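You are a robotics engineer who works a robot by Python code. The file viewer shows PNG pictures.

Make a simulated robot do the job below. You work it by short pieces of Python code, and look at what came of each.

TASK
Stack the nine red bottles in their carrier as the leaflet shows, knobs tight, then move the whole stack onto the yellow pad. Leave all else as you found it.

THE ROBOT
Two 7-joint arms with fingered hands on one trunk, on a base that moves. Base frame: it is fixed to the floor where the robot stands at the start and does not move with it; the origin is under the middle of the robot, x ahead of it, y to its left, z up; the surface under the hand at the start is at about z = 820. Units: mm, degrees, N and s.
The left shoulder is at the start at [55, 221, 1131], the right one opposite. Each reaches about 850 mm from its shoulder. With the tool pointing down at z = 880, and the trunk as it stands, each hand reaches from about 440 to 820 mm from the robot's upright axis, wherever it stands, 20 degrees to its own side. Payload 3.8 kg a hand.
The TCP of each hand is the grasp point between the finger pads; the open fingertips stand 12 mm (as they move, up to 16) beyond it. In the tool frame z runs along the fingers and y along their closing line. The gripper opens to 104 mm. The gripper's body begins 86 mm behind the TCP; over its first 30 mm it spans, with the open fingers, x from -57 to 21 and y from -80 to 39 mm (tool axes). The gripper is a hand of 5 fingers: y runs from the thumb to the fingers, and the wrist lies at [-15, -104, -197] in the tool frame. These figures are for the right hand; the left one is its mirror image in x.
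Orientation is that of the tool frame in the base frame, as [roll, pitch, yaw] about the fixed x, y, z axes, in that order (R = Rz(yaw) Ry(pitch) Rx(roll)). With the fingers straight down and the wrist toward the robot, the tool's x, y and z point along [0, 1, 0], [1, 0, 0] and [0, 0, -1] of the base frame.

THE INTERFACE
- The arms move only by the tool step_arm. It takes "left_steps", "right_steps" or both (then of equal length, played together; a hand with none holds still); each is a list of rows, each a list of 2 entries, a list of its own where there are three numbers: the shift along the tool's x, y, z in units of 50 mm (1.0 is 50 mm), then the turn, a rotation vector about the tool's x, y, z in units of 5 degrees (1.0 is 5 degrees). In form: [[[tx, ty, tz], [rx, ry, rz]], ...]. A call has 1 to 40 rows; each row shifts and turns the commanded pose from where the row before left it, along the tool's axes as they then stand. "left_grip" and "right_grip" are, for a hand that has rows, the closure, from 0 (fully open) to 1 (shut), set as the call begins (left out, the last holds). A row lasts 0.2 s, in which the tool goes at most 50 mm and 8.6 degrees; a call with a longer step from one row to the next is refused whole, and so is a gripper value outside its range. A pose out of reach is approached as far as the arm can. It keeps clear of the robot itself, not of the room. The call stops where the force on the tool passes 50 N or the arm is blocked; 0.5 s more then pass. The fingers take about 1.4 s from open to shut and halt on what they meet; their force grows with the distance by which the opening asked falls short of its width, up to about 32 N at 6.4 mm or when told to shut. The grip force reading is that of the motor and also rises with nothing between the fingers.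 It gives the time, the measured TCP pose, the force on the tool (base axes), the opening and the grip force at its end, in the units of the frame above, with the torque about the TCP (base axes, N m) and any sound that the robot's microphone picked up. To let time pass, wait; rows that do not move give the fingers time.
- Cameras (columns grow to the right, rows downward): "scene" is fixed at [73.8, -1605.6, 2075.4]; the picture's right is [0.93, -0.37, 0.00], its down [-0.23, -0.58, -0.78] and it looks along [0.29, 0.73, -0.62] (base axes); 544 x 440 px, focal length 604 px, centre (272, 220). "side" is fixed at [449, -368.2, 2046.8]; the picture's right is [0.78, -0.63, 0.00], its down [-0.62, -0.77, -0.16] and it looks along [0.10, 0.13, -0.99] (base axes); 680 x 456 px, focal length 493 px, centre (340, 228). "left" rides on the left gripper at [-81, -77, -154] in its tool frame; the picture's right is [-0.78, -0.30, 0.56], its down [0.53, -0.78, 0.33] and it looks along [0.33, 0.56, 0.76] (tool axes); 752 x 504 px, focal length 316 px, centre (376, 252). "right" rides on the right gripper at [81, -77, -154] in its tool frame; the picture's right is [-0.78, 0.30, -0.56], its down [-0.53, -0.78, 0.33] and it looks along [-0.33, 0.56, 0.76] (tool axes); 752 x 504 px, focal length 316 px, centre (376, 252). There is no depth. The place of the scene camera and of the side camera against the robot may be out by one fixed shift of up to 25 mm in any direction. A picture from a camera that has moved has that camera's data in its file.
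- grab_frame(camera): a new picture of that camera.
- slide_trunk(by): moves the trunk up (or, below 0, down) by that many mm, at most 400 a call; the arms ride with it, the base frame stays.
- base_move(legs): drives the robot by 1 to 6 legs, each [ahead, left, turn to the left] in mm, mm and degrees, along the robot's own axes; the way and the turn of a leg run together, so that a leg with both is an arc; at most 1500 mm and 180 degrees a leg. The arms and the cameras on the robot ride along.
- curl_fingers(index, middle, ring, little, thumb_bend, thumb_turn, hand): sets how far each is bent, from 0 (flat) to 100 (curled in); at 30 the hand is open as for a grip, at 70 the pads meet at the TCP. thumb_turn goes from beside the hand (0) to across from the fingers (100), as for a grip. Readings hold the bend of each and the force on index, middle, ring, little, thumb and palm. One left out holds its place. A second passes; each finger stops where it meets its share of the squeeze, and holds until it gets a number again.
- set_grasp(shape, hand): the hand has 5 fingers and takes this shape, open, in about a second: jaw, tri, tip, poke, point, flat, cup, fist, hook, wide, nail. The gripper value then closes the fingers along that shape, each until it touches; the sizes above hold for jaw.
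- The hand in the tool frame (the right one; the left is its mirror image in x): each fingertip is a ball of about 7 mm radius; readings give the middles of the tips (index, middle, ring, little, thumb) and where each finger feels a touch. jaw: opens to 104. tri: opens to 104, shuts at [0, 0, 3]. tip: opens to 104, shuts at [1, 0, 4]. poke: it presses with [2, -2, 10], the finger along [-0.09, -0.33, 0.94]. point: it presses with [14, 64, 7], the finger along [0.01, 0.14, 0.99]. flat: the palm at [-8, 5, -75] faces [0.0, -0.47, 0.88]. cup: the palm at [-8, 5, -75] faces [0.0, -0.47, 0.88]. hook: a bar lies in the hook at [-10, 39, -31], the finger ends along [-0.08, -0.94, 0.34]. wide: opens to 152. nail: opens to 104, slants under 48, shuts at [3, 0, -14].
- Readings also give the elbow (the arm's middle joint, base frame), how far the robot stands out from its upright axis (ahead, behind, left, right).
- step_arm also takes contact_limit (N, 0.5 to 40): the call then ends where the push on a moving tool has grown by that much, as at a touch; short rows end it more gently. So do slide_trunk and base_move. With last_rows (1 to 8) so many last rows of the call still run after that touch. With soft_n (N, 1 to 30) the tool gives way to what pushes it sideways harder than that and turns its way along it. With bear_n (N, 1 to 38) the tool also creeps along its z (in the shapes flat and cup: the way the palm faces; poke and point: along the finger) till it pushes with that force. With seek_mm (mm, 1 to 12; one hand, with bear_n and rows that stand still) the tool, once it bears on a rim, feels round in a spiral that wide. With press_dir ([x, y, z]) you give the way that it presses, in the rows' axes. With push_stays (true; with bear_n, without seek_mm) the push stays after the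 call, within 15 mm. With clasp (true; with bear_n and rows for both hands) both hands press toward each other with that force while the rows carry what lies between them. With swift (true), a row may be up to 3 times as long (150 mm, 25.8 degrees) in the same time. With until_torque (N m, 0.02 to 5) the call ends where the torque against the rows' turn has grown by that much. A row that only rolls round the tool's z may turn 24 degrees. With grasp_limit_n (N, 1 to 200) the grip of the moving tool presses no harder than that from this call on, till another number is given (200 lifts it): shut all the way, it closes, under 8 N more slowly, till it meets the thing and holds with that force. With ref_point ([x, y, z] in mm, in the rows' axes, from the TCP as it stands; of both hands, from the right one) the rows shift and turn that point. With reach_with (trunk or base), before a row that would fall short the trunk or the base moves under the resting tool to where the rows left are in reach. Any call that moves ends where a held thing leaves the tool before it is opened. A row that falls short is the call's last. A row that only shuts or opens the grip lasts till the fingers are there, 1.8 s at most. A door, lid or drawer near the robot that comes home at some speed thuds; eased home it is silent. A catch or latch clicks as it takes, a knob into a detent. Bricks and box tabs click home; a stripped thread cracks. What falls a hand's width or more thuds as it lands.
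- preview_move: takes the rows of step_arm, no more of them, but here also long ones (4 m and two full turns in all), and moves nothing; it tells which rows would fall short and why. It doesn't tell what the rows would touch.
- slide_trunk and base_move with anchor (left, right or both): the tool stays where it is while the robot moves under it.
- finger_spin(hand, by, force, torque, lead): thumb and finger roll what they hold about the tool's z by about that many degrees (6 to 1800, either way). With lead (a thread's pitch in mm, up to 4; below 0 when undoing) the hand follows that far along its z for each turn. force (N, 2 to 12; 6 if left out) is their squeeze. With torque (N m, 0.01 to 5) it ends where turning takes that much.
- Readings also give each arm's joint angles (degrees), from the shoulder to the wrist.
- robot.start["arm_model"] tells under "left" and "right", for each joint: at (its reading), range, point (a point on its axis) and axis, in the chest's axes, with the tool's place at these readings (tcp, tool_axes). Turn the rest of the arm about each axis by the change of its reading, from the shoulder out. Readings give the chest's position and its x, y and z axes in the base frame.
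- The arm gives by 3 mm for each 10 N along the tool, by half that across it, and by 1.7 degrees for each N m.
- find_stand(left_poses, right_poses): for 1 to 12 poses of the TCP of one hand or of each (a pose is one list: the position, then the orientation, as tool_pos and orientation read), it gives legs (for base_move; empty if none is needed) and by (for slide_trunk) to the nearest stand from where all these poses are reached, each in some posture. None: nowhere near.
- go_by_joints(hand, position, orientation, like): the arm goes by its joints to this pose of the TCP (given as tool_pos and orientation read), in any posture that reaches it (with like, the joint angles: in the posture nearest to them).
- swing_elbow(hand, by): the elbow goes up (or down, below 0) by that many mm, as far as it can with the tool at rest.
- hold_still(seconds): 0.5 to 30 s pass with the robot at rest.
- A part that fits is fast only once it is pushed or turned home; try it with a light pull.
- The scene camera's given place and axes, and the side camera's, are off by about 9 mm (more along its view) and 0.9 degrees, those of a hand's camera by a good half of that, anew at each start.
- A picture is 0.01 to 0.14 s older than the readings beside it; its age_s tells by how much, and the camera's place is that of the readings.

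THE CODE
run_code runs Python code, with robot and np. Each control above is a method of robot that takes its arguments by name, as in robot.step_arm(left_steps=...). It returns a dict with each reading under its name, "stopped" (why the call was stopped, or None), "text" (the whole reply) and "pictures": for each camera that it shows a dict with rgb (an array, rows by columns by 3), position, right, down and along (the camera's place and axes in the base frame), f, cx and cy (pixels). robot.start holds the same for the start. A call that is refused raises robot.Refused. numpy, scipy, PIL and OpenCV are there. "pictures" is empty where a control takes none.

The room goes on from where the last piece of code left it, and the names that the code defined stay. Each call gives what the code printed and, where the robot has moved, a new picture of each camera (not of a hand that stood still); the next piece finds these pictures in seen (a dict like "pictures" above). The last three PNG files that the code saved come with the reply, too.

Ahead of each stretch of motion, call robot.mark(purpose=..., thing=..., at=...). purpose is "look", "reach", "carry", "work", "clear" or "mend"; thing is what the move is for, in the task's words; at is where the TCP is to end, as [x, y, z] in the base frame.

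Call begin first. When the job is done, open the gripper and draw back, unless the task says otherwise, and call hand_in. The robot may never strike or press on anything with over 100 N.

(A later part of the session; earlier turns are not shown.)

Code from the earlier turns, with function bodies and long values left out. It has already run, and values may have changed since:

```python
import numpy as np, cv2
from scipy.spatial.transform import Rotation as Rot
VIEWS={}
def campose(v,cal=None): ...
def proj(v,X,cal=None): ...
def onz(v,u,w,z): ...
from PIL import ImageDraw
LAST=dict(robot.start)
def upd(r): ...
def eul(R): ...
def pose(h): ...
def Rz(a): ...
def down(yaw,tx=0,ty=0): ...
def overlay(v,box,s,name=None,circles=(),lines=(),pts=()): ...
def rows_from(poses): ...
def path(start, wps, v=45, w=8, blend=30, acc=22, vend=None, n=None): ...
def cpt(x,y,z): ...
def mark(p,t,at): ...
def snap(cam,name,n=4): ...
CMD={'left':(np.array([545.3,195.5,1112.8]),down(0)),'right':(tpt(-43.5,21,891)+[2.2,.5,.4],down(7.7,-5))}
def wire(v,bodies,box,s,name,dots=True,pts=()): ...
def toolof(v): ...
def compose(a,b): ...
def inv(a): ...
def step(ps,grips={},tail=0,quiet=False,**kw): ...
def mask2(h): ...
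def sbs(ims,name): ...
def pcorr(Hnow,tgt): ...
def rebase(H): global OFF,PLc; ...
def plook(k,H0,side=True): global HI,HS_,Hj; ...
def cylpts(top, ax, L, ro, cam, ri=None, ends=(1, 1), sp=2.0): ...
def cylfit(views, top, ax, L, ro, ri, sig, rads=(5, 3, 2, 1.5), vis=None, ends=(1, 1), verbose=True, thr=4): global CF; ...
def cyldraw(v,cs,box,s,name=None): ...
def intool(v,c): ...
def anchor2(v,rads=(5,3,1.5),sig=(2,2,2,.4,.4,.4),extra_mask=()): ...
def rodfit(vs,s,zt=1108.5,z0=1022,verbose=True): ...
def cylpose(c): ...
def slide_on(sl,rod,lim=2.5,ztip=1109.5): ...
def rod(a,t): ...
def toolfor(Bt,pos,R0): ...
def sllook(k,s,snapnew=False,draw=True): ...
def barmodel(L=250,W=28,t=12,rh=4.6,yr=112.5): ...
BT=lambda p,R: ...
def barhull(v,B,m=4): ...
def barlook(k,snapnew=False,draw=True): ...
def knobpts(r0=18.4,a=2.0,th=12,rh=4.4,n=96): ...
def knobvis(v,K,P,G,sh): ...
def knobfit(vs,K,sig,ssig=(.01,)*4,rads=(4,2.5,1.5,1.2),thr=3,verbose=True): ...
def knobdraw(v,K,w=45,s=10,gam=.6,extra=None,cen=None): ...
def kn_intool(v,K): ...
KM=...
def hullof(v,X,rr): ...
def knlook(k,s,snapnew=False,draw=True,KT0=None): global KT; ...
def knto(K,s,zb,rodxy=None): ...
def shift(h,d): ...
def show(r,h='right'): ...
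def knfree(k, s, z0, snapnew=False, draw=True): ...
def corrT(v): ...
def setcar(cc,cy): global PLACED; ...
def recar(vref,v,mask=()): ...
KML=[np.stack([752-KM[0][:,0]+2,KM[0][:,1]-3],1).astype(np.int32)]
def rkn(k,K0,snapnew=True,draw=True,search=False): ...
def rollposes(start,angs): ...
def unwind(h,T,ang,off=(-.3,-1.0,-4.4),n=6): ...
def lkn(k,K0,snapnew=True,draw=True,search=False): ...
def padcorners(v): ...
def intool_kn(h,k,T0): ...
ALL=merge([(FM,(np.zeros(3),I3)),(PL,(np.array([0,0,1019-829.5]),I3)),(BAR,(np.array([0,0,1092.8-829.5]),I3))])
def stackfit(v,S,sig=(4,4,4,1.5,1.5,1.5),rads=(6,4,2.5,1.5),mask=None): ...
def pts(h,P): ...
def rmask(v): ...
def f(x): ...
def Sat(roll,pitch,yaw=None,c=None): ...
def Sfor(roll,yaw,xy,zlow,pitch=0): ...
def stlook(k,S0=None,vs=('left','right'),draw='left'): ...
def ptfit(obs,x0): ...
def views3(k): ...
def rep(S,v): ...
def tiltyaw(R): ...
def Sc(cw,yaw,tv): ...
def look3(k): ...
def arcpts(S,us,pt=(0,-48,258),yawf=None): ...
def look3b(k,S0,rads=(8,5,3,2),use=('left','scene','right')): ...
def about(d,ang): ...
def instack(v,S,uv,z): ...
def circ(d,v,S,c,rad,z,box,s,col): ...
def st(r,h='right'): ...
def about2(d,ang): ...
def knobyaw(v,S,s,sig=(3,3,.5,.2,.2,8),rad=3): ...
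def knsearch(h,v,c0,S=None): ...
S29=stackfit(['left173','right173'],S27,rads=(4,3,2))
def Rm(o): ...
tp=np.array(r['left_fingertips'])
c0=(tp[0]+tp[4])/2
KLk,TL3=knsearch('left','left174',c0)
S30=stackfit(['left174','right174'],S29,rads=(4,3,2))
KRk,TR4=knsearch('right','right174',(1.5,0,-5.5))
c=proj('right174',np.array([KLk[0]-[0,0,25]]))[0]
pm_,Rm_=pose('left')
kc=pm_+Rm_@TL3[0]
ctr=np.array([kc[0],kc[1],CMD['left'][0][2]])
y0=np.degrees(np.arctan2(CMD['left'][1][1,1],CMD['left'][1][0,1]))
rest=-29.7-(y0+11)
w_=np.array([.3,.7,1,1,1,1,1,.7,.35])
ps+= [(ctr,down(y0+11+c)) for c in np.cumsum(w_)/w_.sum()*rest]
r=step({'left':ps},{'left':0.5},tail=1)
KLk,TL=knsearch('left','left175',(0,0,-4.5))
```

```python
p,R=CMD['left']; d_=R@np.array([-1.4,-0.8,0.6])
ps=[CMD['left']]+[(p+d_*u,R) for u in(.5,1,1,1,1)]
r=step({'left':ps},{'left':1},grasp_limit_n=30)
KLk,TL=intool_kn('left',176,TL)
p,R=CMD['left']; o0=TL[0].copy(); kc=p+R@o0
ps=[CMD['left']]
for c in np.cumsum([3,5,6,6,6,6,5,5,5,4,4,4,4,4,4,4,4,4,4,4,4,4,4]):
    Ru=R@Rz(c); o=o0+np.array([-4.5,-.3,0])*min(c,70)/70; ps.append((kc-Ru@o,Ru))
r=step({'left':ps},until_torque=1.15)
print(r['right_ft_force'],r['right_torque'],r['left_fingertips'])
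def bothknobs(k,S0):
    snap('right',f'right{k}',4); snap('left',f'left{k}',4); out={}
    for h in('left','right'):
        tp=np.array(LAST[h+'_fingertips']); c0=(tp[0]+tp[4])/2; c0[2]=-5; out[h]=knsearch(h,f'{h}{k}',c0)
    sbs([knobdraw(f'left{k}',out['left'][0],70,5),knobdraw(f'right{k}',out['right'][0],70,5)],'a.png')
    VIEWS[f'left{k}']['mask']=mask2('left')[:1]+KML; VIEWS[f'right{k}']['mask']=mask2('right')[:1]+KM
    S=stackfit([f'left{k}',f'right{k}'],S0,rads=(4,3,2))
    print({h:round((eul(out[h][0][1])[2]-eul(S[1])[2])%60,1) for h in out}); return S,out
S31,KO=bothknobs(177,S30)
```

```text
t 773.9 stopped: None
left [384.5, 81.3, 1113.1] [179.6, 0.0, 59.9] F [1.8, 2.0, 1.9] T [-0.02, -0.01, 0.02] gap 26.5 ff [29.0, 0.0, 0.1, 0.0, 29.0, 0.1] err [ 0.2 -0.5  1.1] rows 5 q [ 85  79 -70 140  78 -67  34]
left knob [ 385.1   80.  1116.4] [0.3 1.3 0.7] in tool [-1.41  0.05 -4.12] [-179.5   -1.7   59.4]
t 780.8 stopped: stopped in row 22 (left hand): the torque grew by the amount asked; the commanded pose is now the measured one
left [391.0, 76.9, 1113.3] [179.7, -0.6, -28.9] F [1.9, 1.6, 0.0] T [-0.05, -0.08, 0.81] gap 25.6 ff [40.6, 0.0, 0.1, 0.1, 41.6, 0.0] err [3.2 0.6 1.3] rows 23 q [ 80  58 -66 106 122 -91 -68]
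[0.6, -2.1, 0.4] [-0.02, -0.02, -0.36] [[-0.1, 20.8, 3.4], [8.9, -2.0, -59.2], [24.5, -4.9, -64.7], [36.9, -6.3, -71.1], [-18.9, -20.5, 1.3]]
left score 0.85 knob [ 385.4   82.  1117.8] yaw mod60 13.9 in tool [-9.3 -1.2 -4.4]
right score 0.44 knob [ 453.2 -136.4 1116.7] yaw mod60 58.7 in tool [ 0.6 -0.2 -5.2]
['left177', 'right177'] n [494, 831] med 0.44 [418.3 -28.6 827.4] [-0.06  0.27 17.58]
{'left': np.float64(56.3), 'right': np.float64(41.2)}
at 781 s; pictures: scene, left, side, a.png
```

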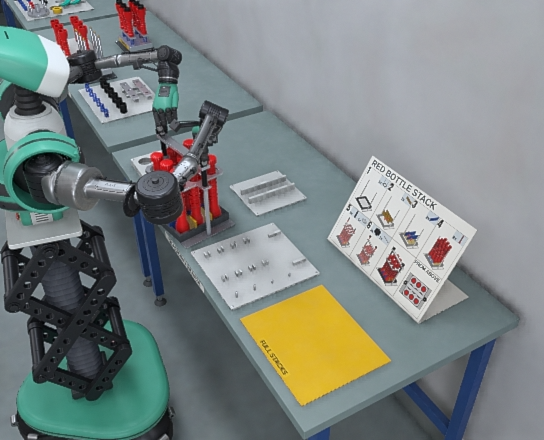

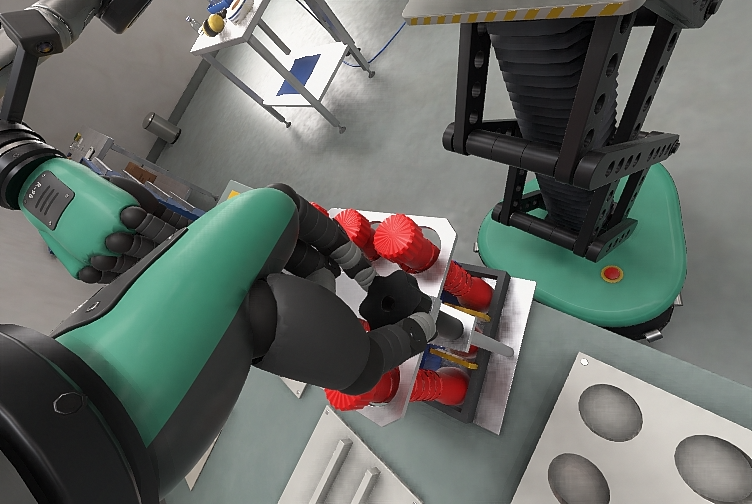

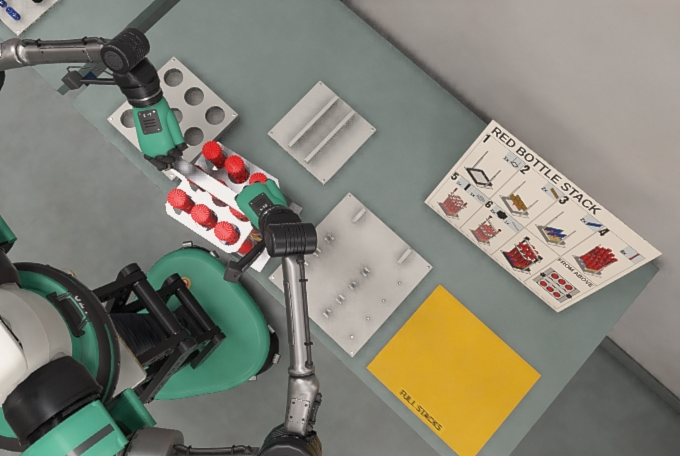

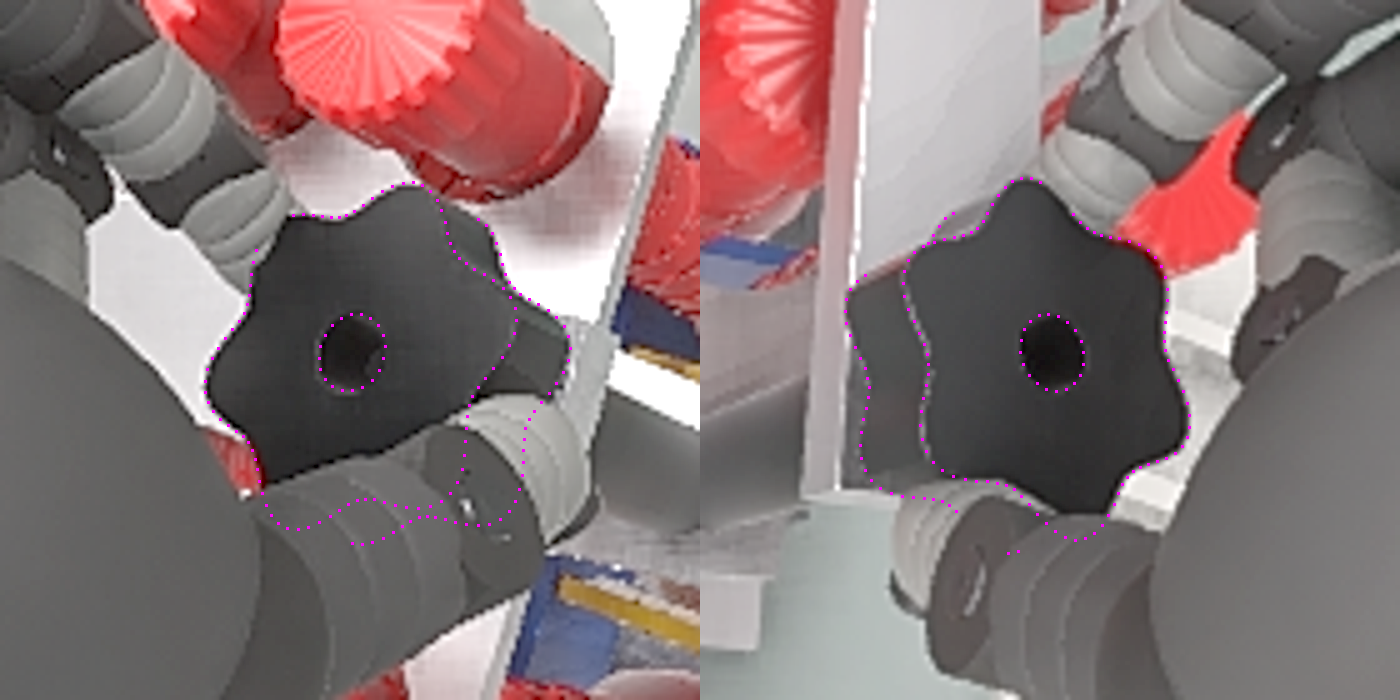

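```python
print([k for k in VIEWS if k.startswith('right1')][-45:])
def tooldraw(v,box,s,lines=True):
    im=overlay(v,box,s); d=ImageDraw.Draw(im); p,R=toolof(v)
    for z in range(-40,11,10):
        for y in range(-50,51,10):
            u,w=proj(v,np.array([p+R@[0,y,z]]))[0]; u=(u-box[0])*s; w=(w-box[1])*s
            d.ellipse([u-2,w-2,u+2,w+2],fill=(0,255,255) if (y or z) else (255,0,0))
            if z in(0,-20) and y%20==0: d.text((u+3,w),f'{y},{z}',fill=(255,255,0))
    return im
sbs([tooldraw('right169',(330,210,470,410),5),tooldraw('right168',(330,210,470,410),5)],'a.png');
```

```text
['right128', 'right129', 'right130', 'right131', 'right135', 'right136', 'right137', 'right138', 'right139', 'right140', 'right141', 'right142', 'right143', 'right144', 'right145', 'right146', 'right147', 'right148', 'right149', 'right150', 'right151', 'right152', 'right153', 'right154', 'right155', 'right156', 'right157', 'right158', 'right159', 'right160', 'right161', 'right162', 'right163', 'right164', 'right165', 'right166', 'right167', 'right168', 'right169', 'right170', 'right171', 'right172', 'right173', 'right174', 'right177']
at 781 s; pictures: a.png
```

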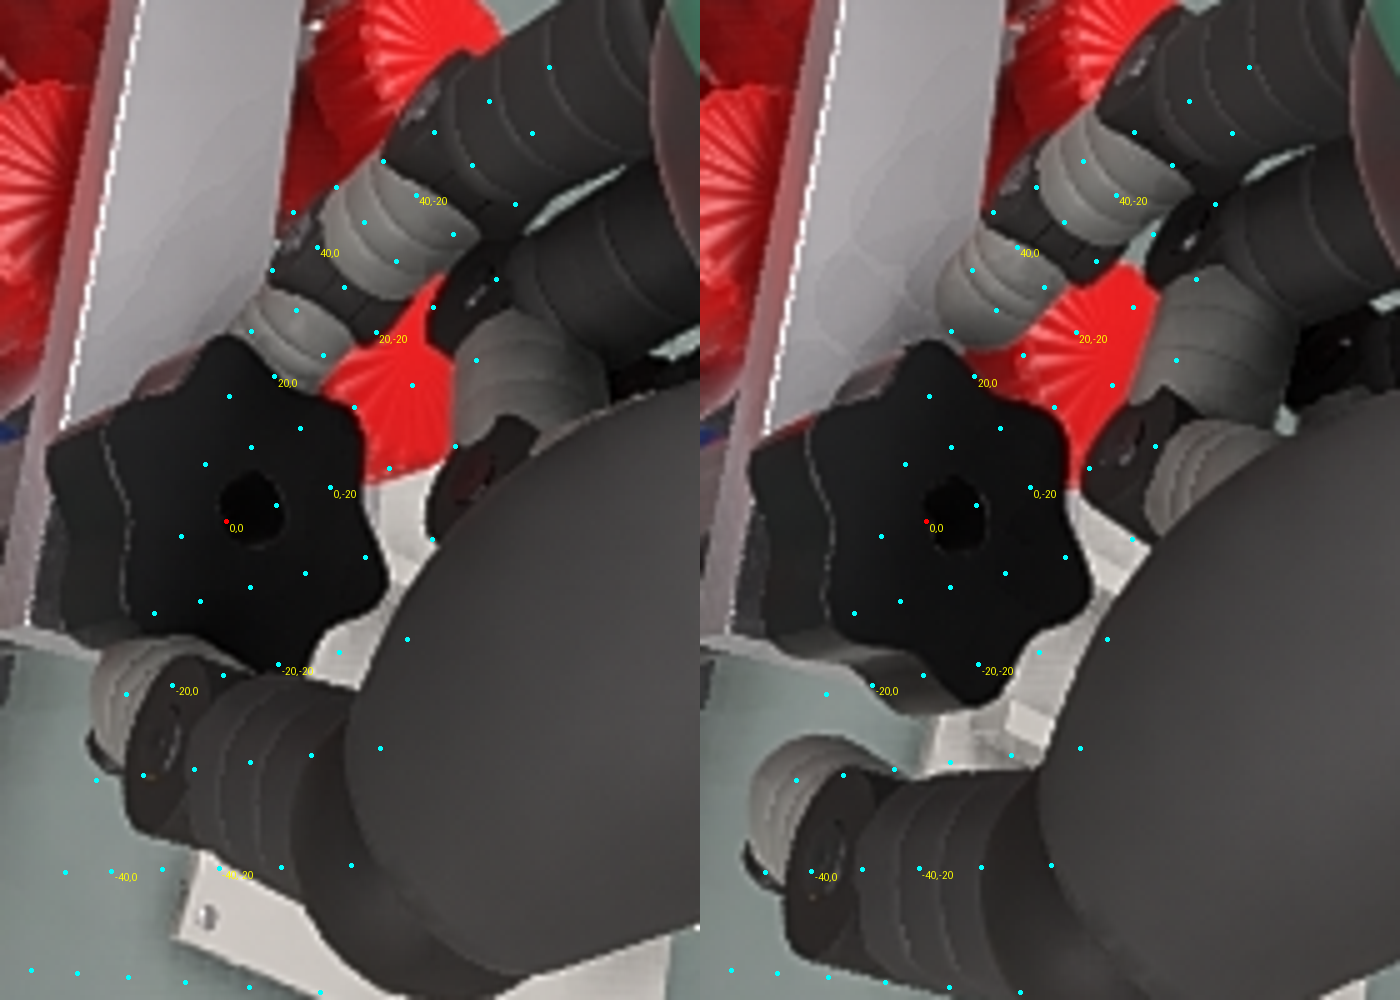

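```python
setcar([418.3,-28.6],17.6); ctr=cpt(0,0,1135)
mark('reach','the bar of the stack',cpt(0,0,1081))
# left: unwind while opening, rise, draw back
Tl=KO['left'][1]; pL,RL=CMD['left']; kc=pL+RL@Tl[0]
pl_=[CMD['left']]
for a,u in((6,.15),(13.5,.4),(21,.7),(28,1)):
    Ru=RL@Rz(-a); pl_.append((kc-Ru@(Tl[0]*(1-u)+np.array([-1,0,-4.4])*u),Ru))
pl_+=path(pl_[-1],[(pl_[-1][0]+[0,3,40],pl_[-1][1]@Rz(-6)),(np.array([400,320,1185.]),down(-62))],36,8,25,12)[1:]
pR,RR=CMD['right']
pr_=[CMD['right']]*4+path(CMD['right'],[(pR+[0,0,32],RR),(ctr+[8,-30,12],down(45)),(ctr,down(17.6))],30,8,15,12)
n=max(len(pl_),len(pr_)); pl_+=[pl_[-1]]*(n-len(pl_)); pr_+=[pr_[-1]]*(n-len(pr_)); print(n)
pv=robot.preview_move(right_steps=rows_from(pr_),left_steps=rows_from(pl_)); print(pv['text'][:100])
assert 'would fall short' not in pv['text']
r=step({'right':pr_,'left':pl_},{'left':.5,'right':.5})
r=upd(robot.set_grasp(shape='tri',hand='right')); st(r)
for c in('side','left','right','scene'): snap(c,f'{c}178',3)
VIEWS['left178']['mask']=mask2('left')[:1]; VIEWS['right178']['mask']=mask2('right')[:1]+KM; VIEWS['scene178']['mask']=[]; VIEWS['side178']['mask']=[]
S32=stackfit(['right178'],S31,rads=(5,3,2)); C,T32=rep(S32,'right178'); S32l=stackfit(['left178'],S31,rads=(5,3,2))
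KL_=knobyaw('left178',S32l,1); KR_=knobyaw('side178',S32,-1,rad=2)
sbs([wire('right178',[(ALL,S32)],(100,0,520,504),2,'a.png'),wire('left178',[(ALL,S32l)],(300,0,752,400),2,'a.png')],'a.png');
```

```text
18
every row is in reach
left fingertips at the last pose, as now bent (base frame): [[416.0, 300.0, 11
t 785.0 stopped: None
right [421.1, -27.8, 1133.1] [-179.9, -0.2, 106.1] F [-0.1, 1.0, 0.2] T [-0.01, 0.02, 0.05] gap 52.7 ff [0.1, 0.0, 0.0, 0.0, 0.0, 0.0] err [ 2.8  0.8 -1.9] rows 17 q [114  25 -96 116  72 -76  80]
left [406.6, 321.2, 1184.6] [-179.9, 0.0, 26.2] F [0.2, -0.6, 0.4] T [0.01, -0.03, 0.0] gap 53.1 ff [0.0, 0.1, 0.1, 0.0, 0.1, 0.0] err [ 6.6  1.2 -0.4] rows 17 q [ 80  89 -56  96 122 -88 -51]
785.9 None [421.2, -27.8, 1132.8] [-179.9, -0.2, 106.1] F [0.4, 0.4, -0.8] T [-0.02, -0.01, -0.01] [30.0, 33.0, 95.0, 96.0, 30.0, 97.0] [0.1, 0.0, 0.1, 0.0, 0.0, 0.1] [[8.9, 58.0, 3.3], [-9.0, 55.2, 5.2], [-24.8, -6.9, -54.8], [-36.7, -8.0, -61.5], [-0.2, -59.3, 2.1]] None
['right178'] n [463] med 0.28 [415.  -25.8 828.7] [ 0.    0.51 18.12]
tool in stack [   2.5   -2.9 1133.9] [179.5  -0.1  88.1] up axis [0.01 0.   1.  ] tilt 0.5
FR,NR,FL,NL [[544.0, -115.0, 822.0], [363.0, -174.0, 824.0], [467.0, 122.0, 822.0], [286.0, 63.0, 824.0]] com [416. -25. 954.]
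['left178'] n [1139] med 0.27 [419.8 -24.3 829.8] [-0.25 -0.26 18.08]
left178 1 [(np.float64(0.38), np.float64(56.5)), (np.float64(0.38), np.float64(56.2)), (np.float64(0.38), np.float64(56.4)), (np.float64(0.41), np.float64(55.3)), (np.float64(0.98), np.float64(5.3)), (np.float64(1.32), np.float64(39.5))] [ -0.2 112.6 288. ]
side178 -1 [(np.float64(0.42), np.float64(41.0)), (np.float64(0.42), np.float64(41.5)), (np.float64(0.42), np.float64(41.7)), (np.float64(0.42), np.float64(41.3)), (np.float64(0.43), np.float64(41.9)), (np.float64(1.01), np.float64(6.6))] [  -0.5 -114.1  288. ]
at 786 s; pictures: scene, right, left, side, a.png
```

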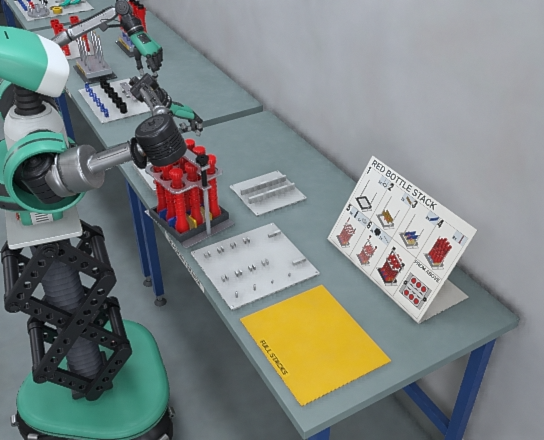

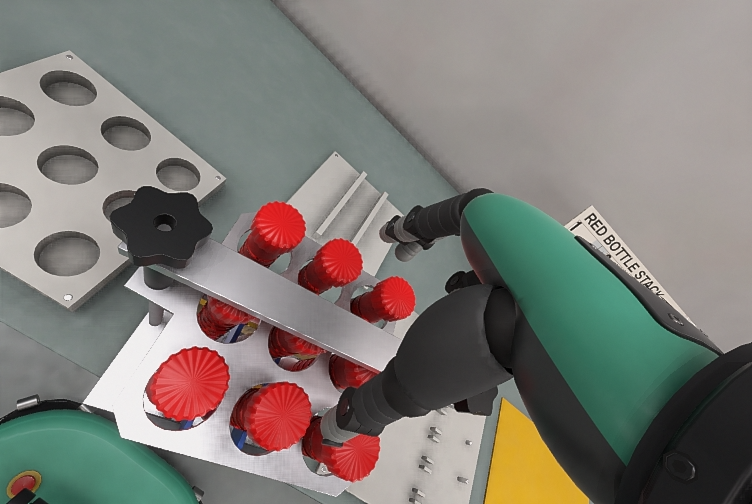

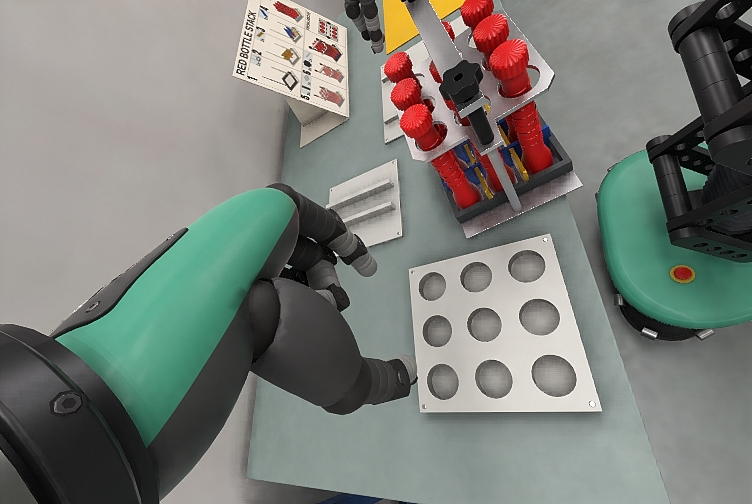

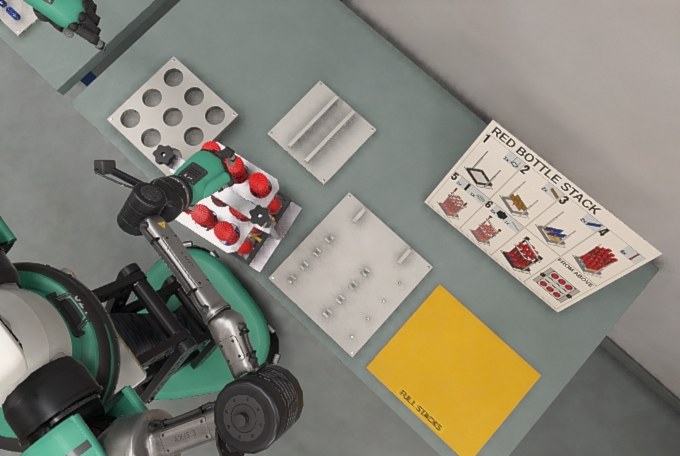

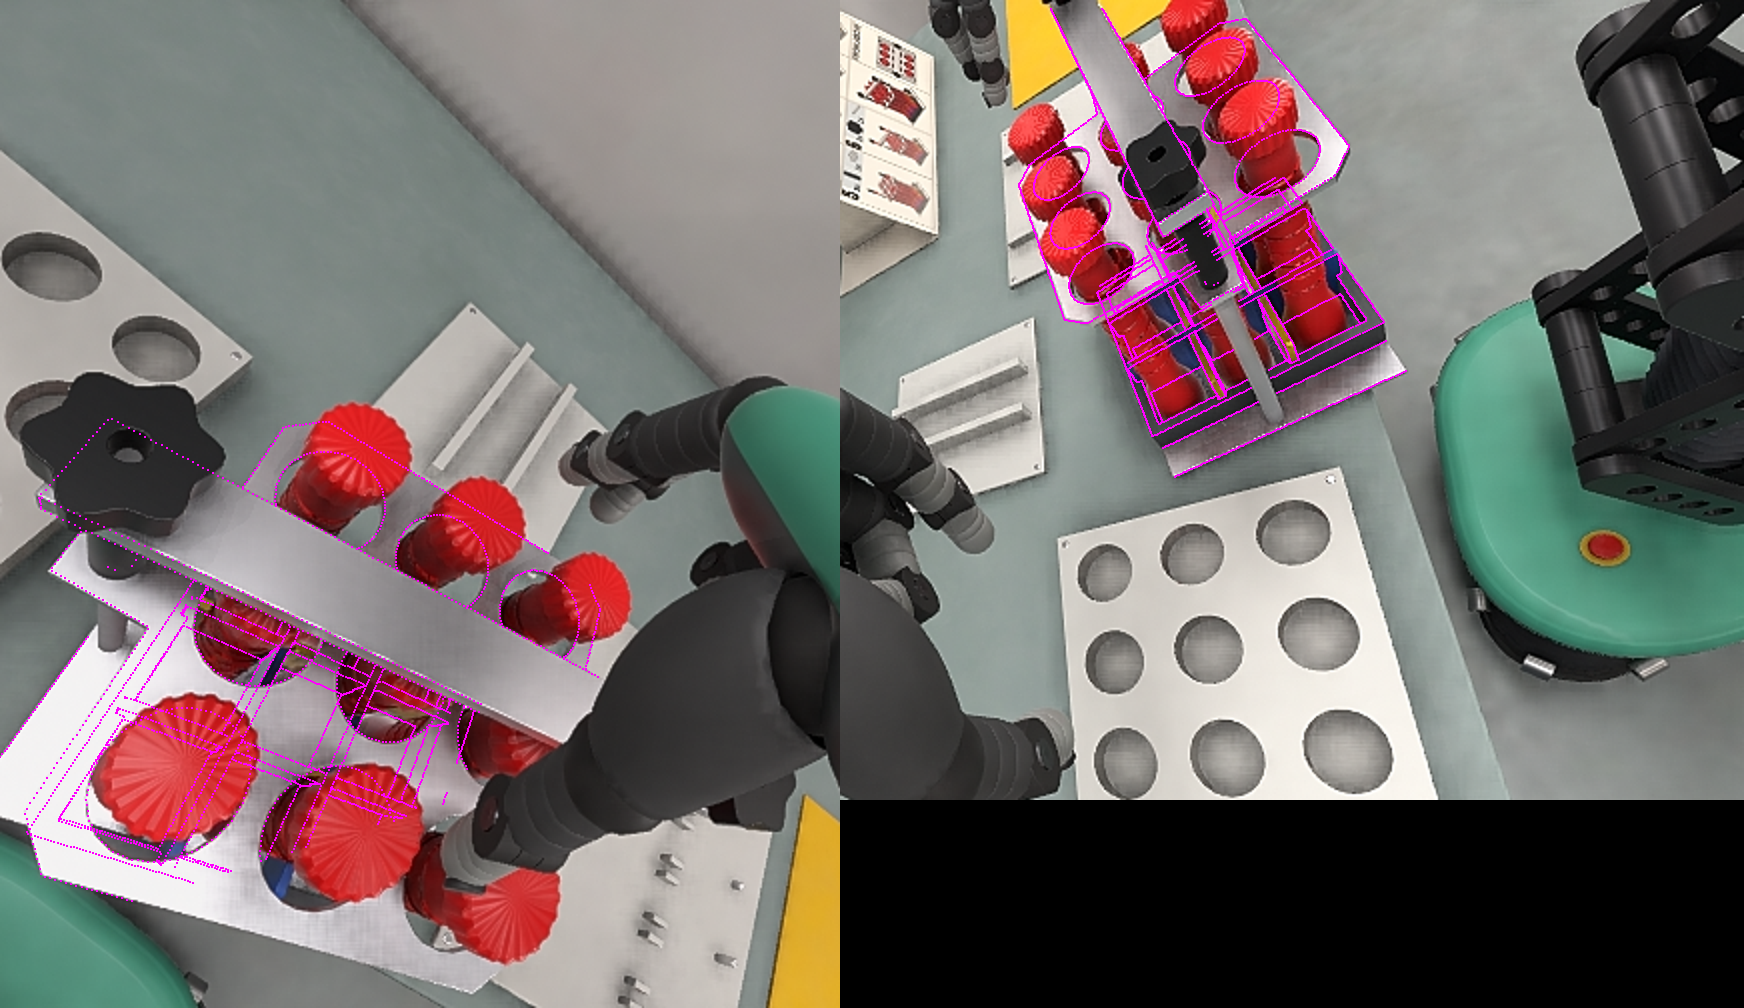

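```python
def capring(v,S,c,z=1064.,rad=18.):
    a=np.linspace(0,2*np.pi,48,endpoint=False); return S[0]+np.c_[c[0]+rad*np.cos(a),c[1]+rad*np.sin(a),0*a+z-829.5]@S[1].T
def ray_stack(v,S,uv):
    cp=campose(v)[0]; a=np.array(onz(v,uv[0],uv[1],1000.)); a=np.append(a[:2],1000.); o=S[1].T@(cp-S[0])+[0,0,829.5]; d=S[1].T@(a-cp); return o,d/np.linalg.norm(d)
sbs([overlay('right178',(120,180,440,500),3),overlay('left178',(370,0,570,200),4)],'a.png')
overlay('right177',(170,60,450,340),3).save('b.png'); overlay('left175',(340,60,640,360),3).save('c.png')
```

```text
at 786 s; pictures: a.png, b.png, c.png
```

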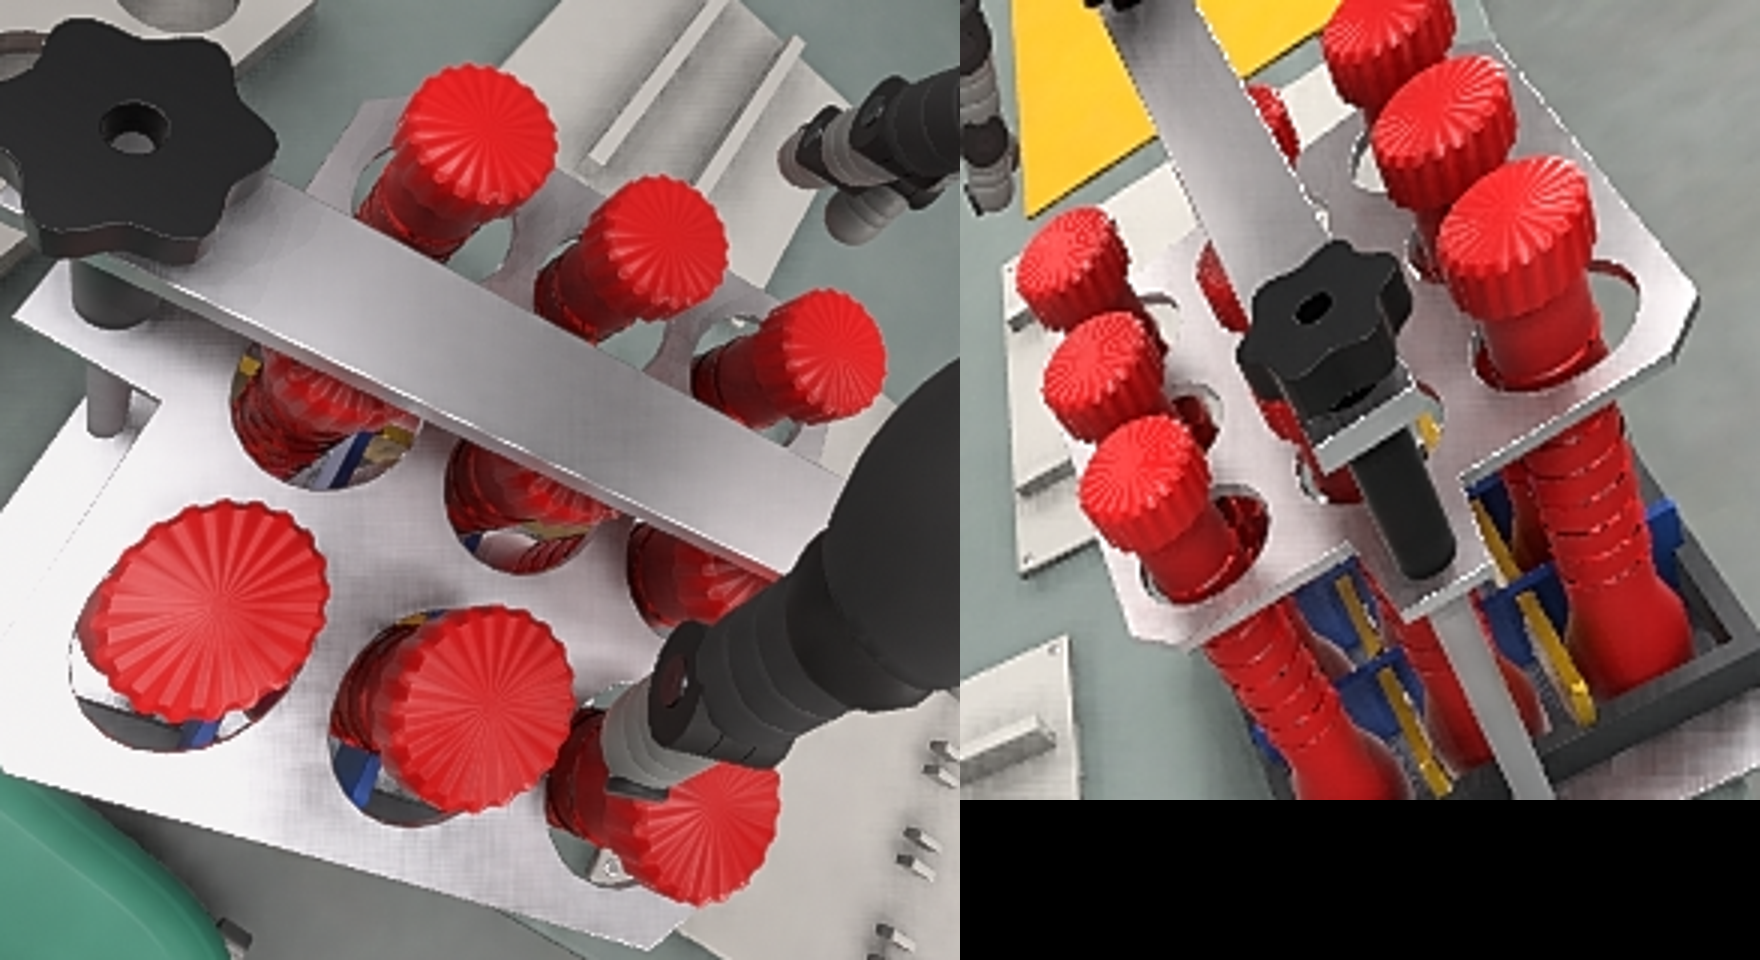

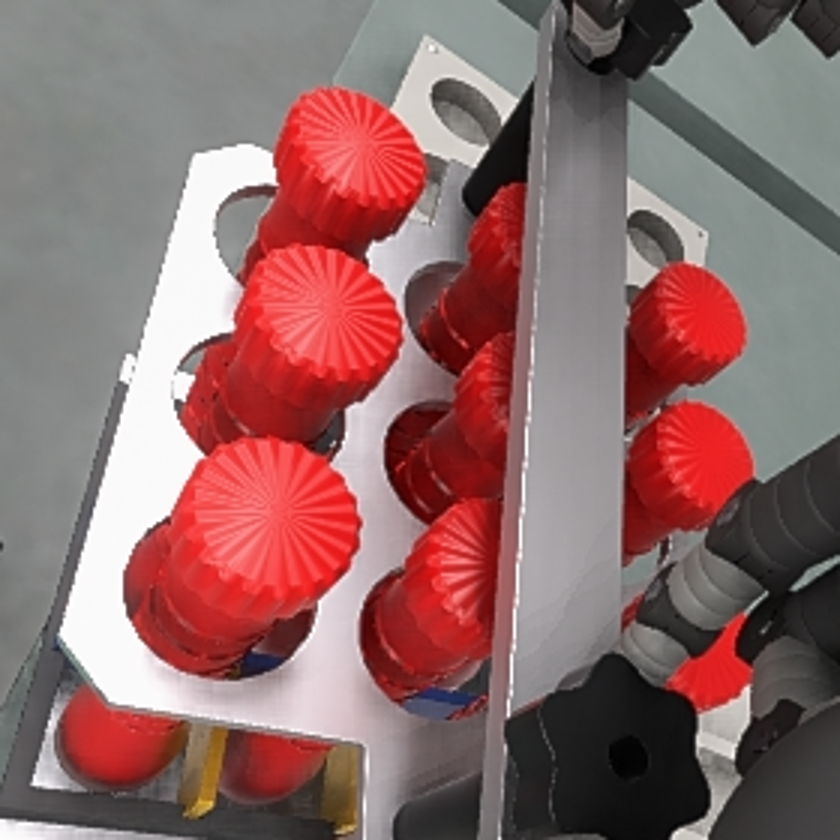

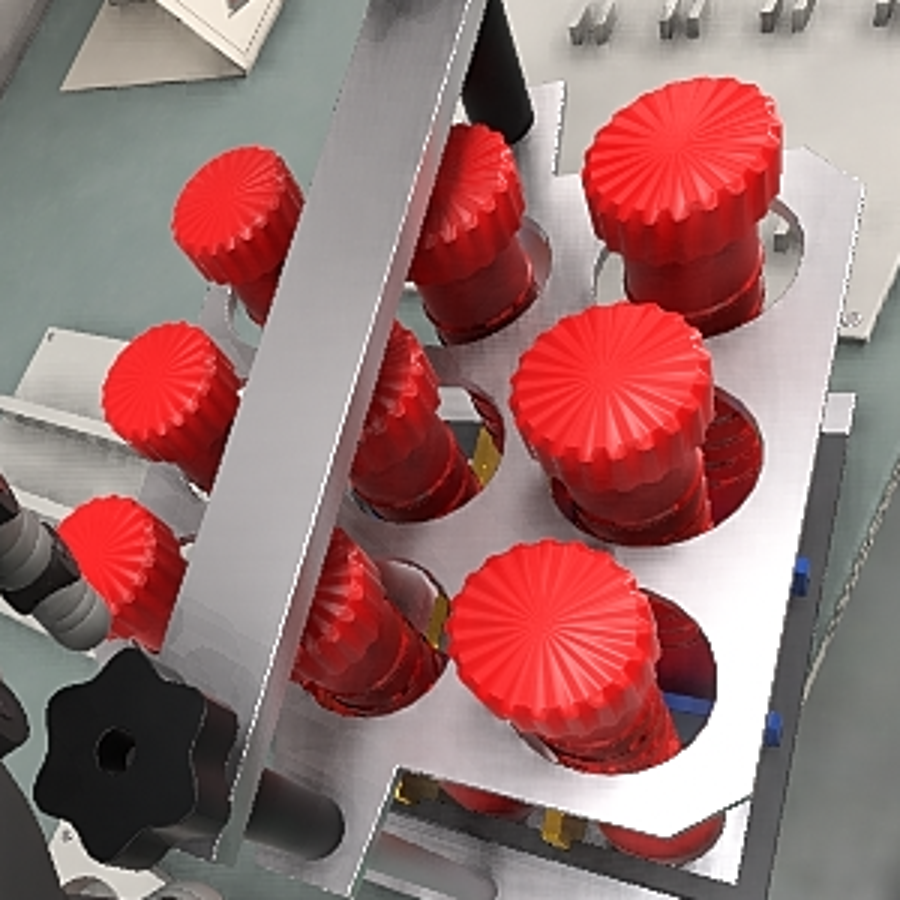

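```python
VIEWS['left175']['mask']=mask2('left')[:1]+KML
SS={'right178':S32,'left175':stackfit(['left175'],S31,rads=(5,3,2)),'right177':stackfit(['right177'],S31,rads=(5,3,2))}
O={'right178':((120,180),dict(FL=(480,135),FM=(668,240),FR=(835,352),NL=(222,608),NM=(490,705),NR=(712,825))),
'left175':((340,60),dict(FR=(235,205),FM=(165,385),FL=(108,555),NR=(682,150),NM=(608,380),NL=(548,630),MR=(462,185),MM=(378,385),ML=(318,600))),
'right177':((170,60),dict(NL=(358,150),NM=(328,310),NR=(277,515),FL=(698,315),FM=(700,460),ML=(530,235),MM=(520,390),MR=(492,565)))}
for n_ in ['FL','FM','FR','ML','MM','MR','NL','NM','NR']:
    A_=np.zeros((3,3)); b_=np.zeros(3); rays=[]
    for v,(o,dd) in O.items():
        if n_ in dd:
            oo,d_=ray_stack(v,SS[v],(o[0]+dd[n_][0]/3,o[1]+dd[n_][1]/3)); M_=np.eye(3)-np.outer(d_,d_); A_+=M_; b_+=M_@oo; rays.append((M_,oo))
    X_=np.linalg.solve(A_,b_); print(n_,X_.round(1),[round(np.linalg.norm(M_@(X_-oo)),1) for M_,oo in rays])
```

```text
['left175'] n [871] med 0.28 [420.1 -26.3 829.1] [ 0.09 -0.15 17.72]
['right177'] n [814] med 0.24 [418.1 -28.9 829.6] [ 0.24  0.12 17.75]
FL [  62.5   60.5 1063.6] [np.float64(1.9), np.float64(1.8), np.float64(0.3)]
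FM [  64.     3.7 1062.2] [np.float64(1.6), np.float64(1.0), np.float64(0.7)]
FR [  66.3  -65.3 1054.2] [np.float64(0.6), np.float64(0.6)]
ML [  -2.8   61.5 1061.6] [np.float64(1.3), np.float64(1.3)]
MM [  -2.8    3.1 1062.7] [np.float64(1.2), np.float64(1.2)]
MR [  -9.8  -54.2 1065.3] [np.float64(2.4), np.float64(2.4)]
NL [ -56.8   60.5 1063.8] [np.float64(0.3), np.float64(0.4), np.float64(0.1)]
NM [ -57.3    3.2 1065.2] [np.float64(0.5), np.float64(0.4), np.float64(0.1)]
NR [ -62.2  -56.2 1066. ] [np.float64(2.3), np.float64(1.0), np.float64(1.7)]
at 786 s; pictures: none, as the robot has not moved
```

```python
tg_=(S32[0]+S32[1]@[-1,1.5,1081.5-829.5],down(18.1+.6)); print(tg_[0])
ps=path(CMD['right'],[(tg_[0]+[0,0,22],tg_[1]),tg_],9,8,8,3.5,n=9)
r=step({'right':ps},{'right':0.6},tail=1); st(r)
def barintool(k,S0):
    v=f'right{k}'; snap('right',v,4); VIEWS[v]['mask']=mask2('right')[:1]+KM
    S=stackfit([v],S0,rads=(5,3,2)); C,T=rep(S,v); B=compose(inv(toolof(v)),(S[0]+S[1]@[0,0,253.3],S[1]))
    tp=T[0]+np.array(LAST['right_fingertips'])@T[1].T+[0,0,829.5]; print('bar underside middle in tool',B[0].round(1),'tips in stack',tp[[0,1,4]].round(1).tolist())
    return S,T
S33,T33=barintool(179,S32); snap('left','left179',3); VIEWS['left179']['mask']=mask2('left')[:1]
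sbs([wire('right179',[(ALL,S33)],(100,100,520,504),2,'a.png'),overlay('left179',(380,0,540,130),5)],'a.png');
```

```text
[ 415.76  -23.97 1080.73]
t 788.2 stopped: None
right [418.5, -25.4, 1079.0] [-179.7, -0.2, 107.0] F [1.2, 0.6, 0.0] T [0.0, 0.01, 0.01] gap 41.4 ff [0.1, 0.0, 0.1, 0.0, 0.1, 0.0] err [ 2.7 -1.4 -1.7] rows 9 q [ 109   24 -101  118   64  -72   84]
788.2 None [418.5, -25.4, 1079.0] [-179.7, -0.2, 107.0] F [1.2, 0.6, 0.0] T [0.0, 0.01, 0.01] [54.0, 54.0, 95.0, 96.0, 54.0, 100.0] [0.1, 0.0, 0.1, 0.0, 0.1, 0.0] [[8.2, 28.1, 4.7], [-8.7, 27.9, 3.8], [-24.8, -6.9, -54.8], [-36.7, -8.0, -61.5], [-0.3, -29.6, 2.7]] None
['right179'] n [375] med 0.36 [417.  -26.3 828.1] [ 0.09  0.25 18.05]
tool in stack [   0.8    0.7 1079.2] [179.9  -0.   89.2] up axis [ 0. -0.  1.] tilt 0.3
FR,NR,FL,NL [[546.0, -115.0, 822.0], [365.0, -174.0, 823.0], [469.0, 122.0, 822.0], [288.0, 63.0, 823.0]] com [418. -26. 953.]
bar underside middle in tool [-0.7 -0.8 -3.6] tips in stack [[29.0, 8.5, 1074.5], [28.6, -8.4, 1075.4], [-28.8, 0.8, 1076.5]]
at 788 s; pictures: scene, right, side, a.png
```

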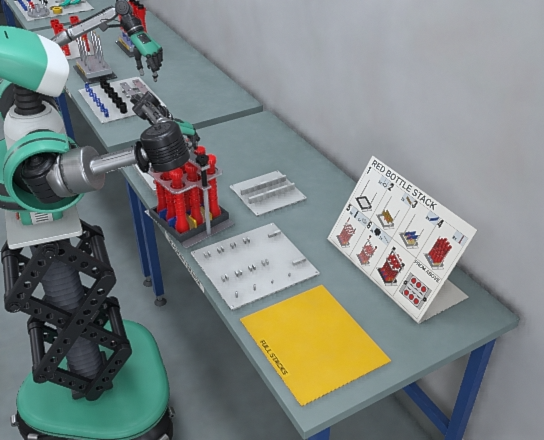

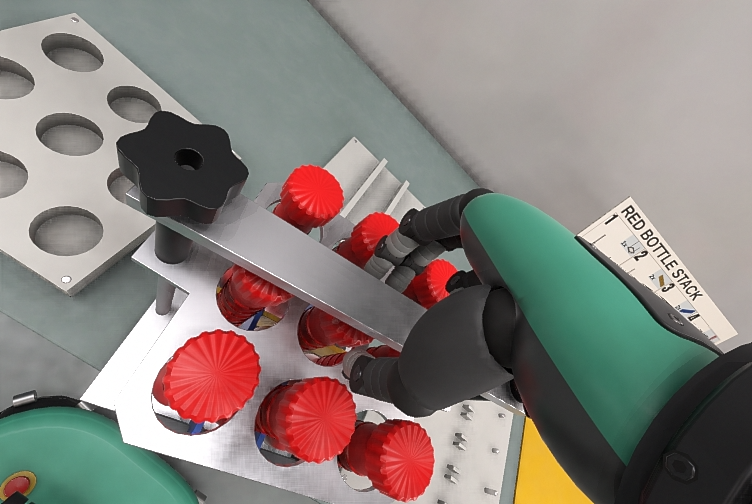

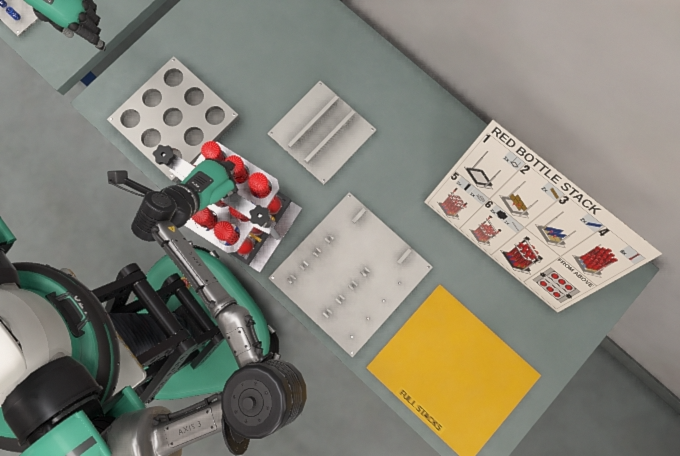

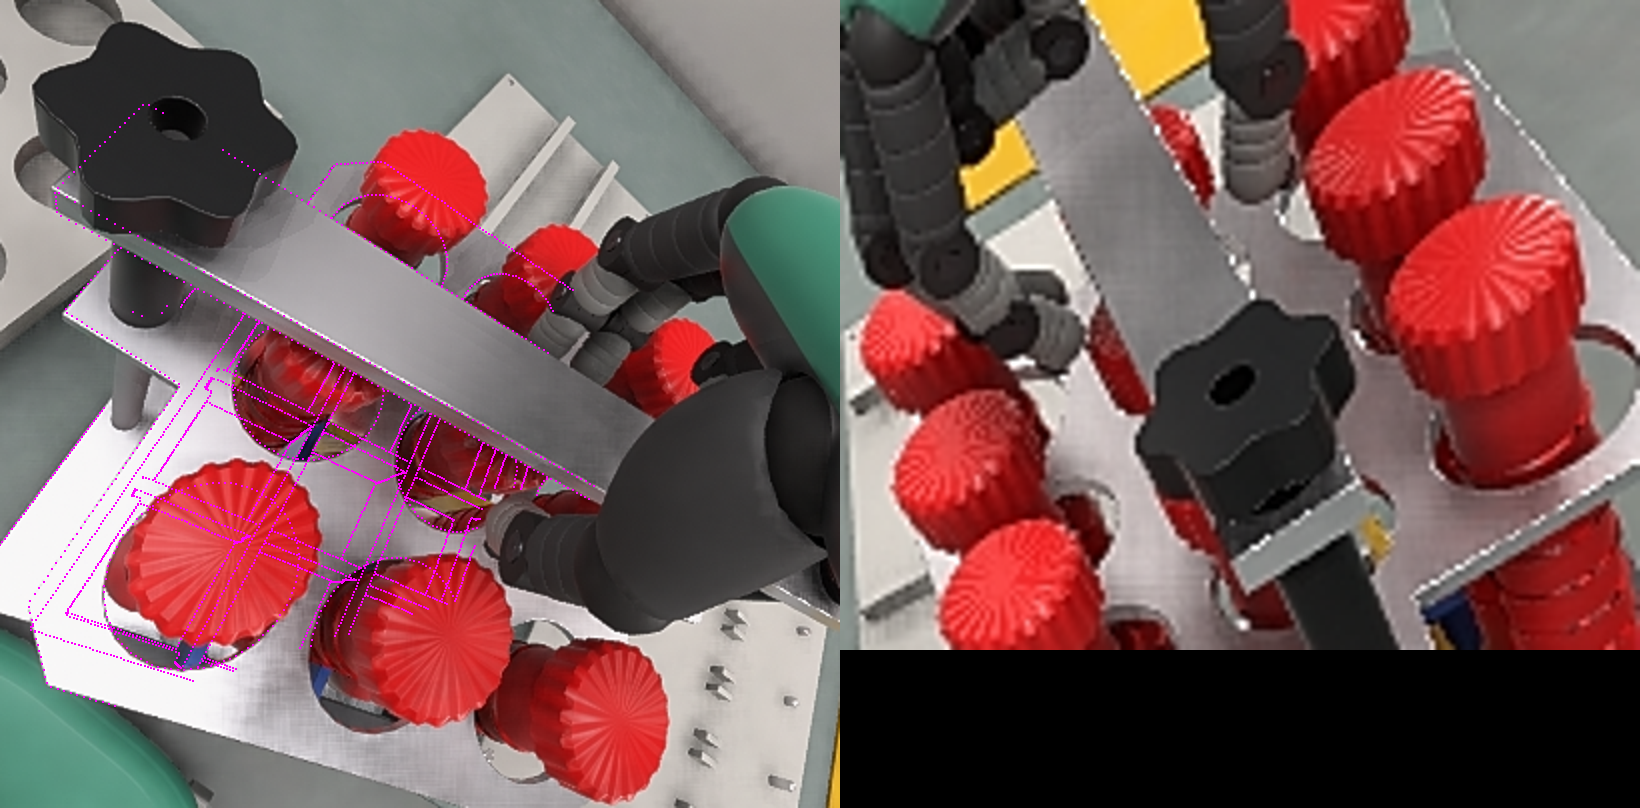

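```python
p,R=CMD['right']; d_=Rz(18.1)@np.array([-1.2,0.5,0.5])
ps=[CMD['right']]+[(p+d_*u,R) for u in(.5,1,1,1,1)]
r=step({'right':ps},{'right':0.865},grasp_limit_n=32); st(r); print(r['right_finger_force'])
S34,T34=barintool(180,S33); snap('left','left180',3); VIEWS['left180']['mask']=mask2('left')[:1]
sbs([wire('right180',[(ALL,S34)],(100,100,520,504),2,'a.png'),overlay('left180',(380,0,540,130),5)],'a.png');
```

```text
t 790.1 stopped: None
right [416.7, -25.5, 1074.5] [-177.6, 1.0, 107.1] F [-3.4, -3.6, 0.8] T [0.03, 0.21, 0.03] gap 17.0 ff [17.5, 3.1, 0.0, 0.0, 10.2, 0.0] err [ 2.2 -1.6 -6.7] rows 5 q [ 109   23 -101  116   67  -73   83]
790.1 None [416.7, -25.5, 1074.5] [-177.6, 1.0, 107.1] F [-3.4, -3.6, 0.8] T [0.03, 0.21, 0.03] [73.0, 73.0, 100.0, 100.0, 65.0, 100.0] [17.5, 3.1, 0.0, 0.0, 10.2, 0.0] [[7.3, 3.6, -2.9], [-10.7, 0.8, -3.1], [-24.6, -5.9, -63.5], [-36.3, -6.2, -69.6], [0.6, -3.6, -1.6]] [[5.9, 0.9, 0.9], [-7.3, 4.0, 0.8], None, None, [0.6, -4.6, -4.8]]
16.2
['right180'] n [204] med 0.66 [416.2 -23.2 825.2] [ 0.87  0.46 18.76]
tool in stack [  -0.7    2.2 1079.2] [-178.4    1.6   88.4] up axis [ 0.01 -0.01  1.  ] tilt 1.0
FR,NR,FL,NL [[546.0, -111.0, 817.0], [366.0, -172.0, 819.0], [466.0, 125.0, 821.0], [286.0, 64.0, 822.0]] com [418. -25. 950.]
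bar underside middle in tool [-2.3  0.7 -3.5] tips in stack [[3.1, 9.5, 1081.8], [-0.1, -8.4, 1082.6], [-4.3, 2.9, 1080.9]]
at 792 s; pictures: scene, right, side, a.png
```

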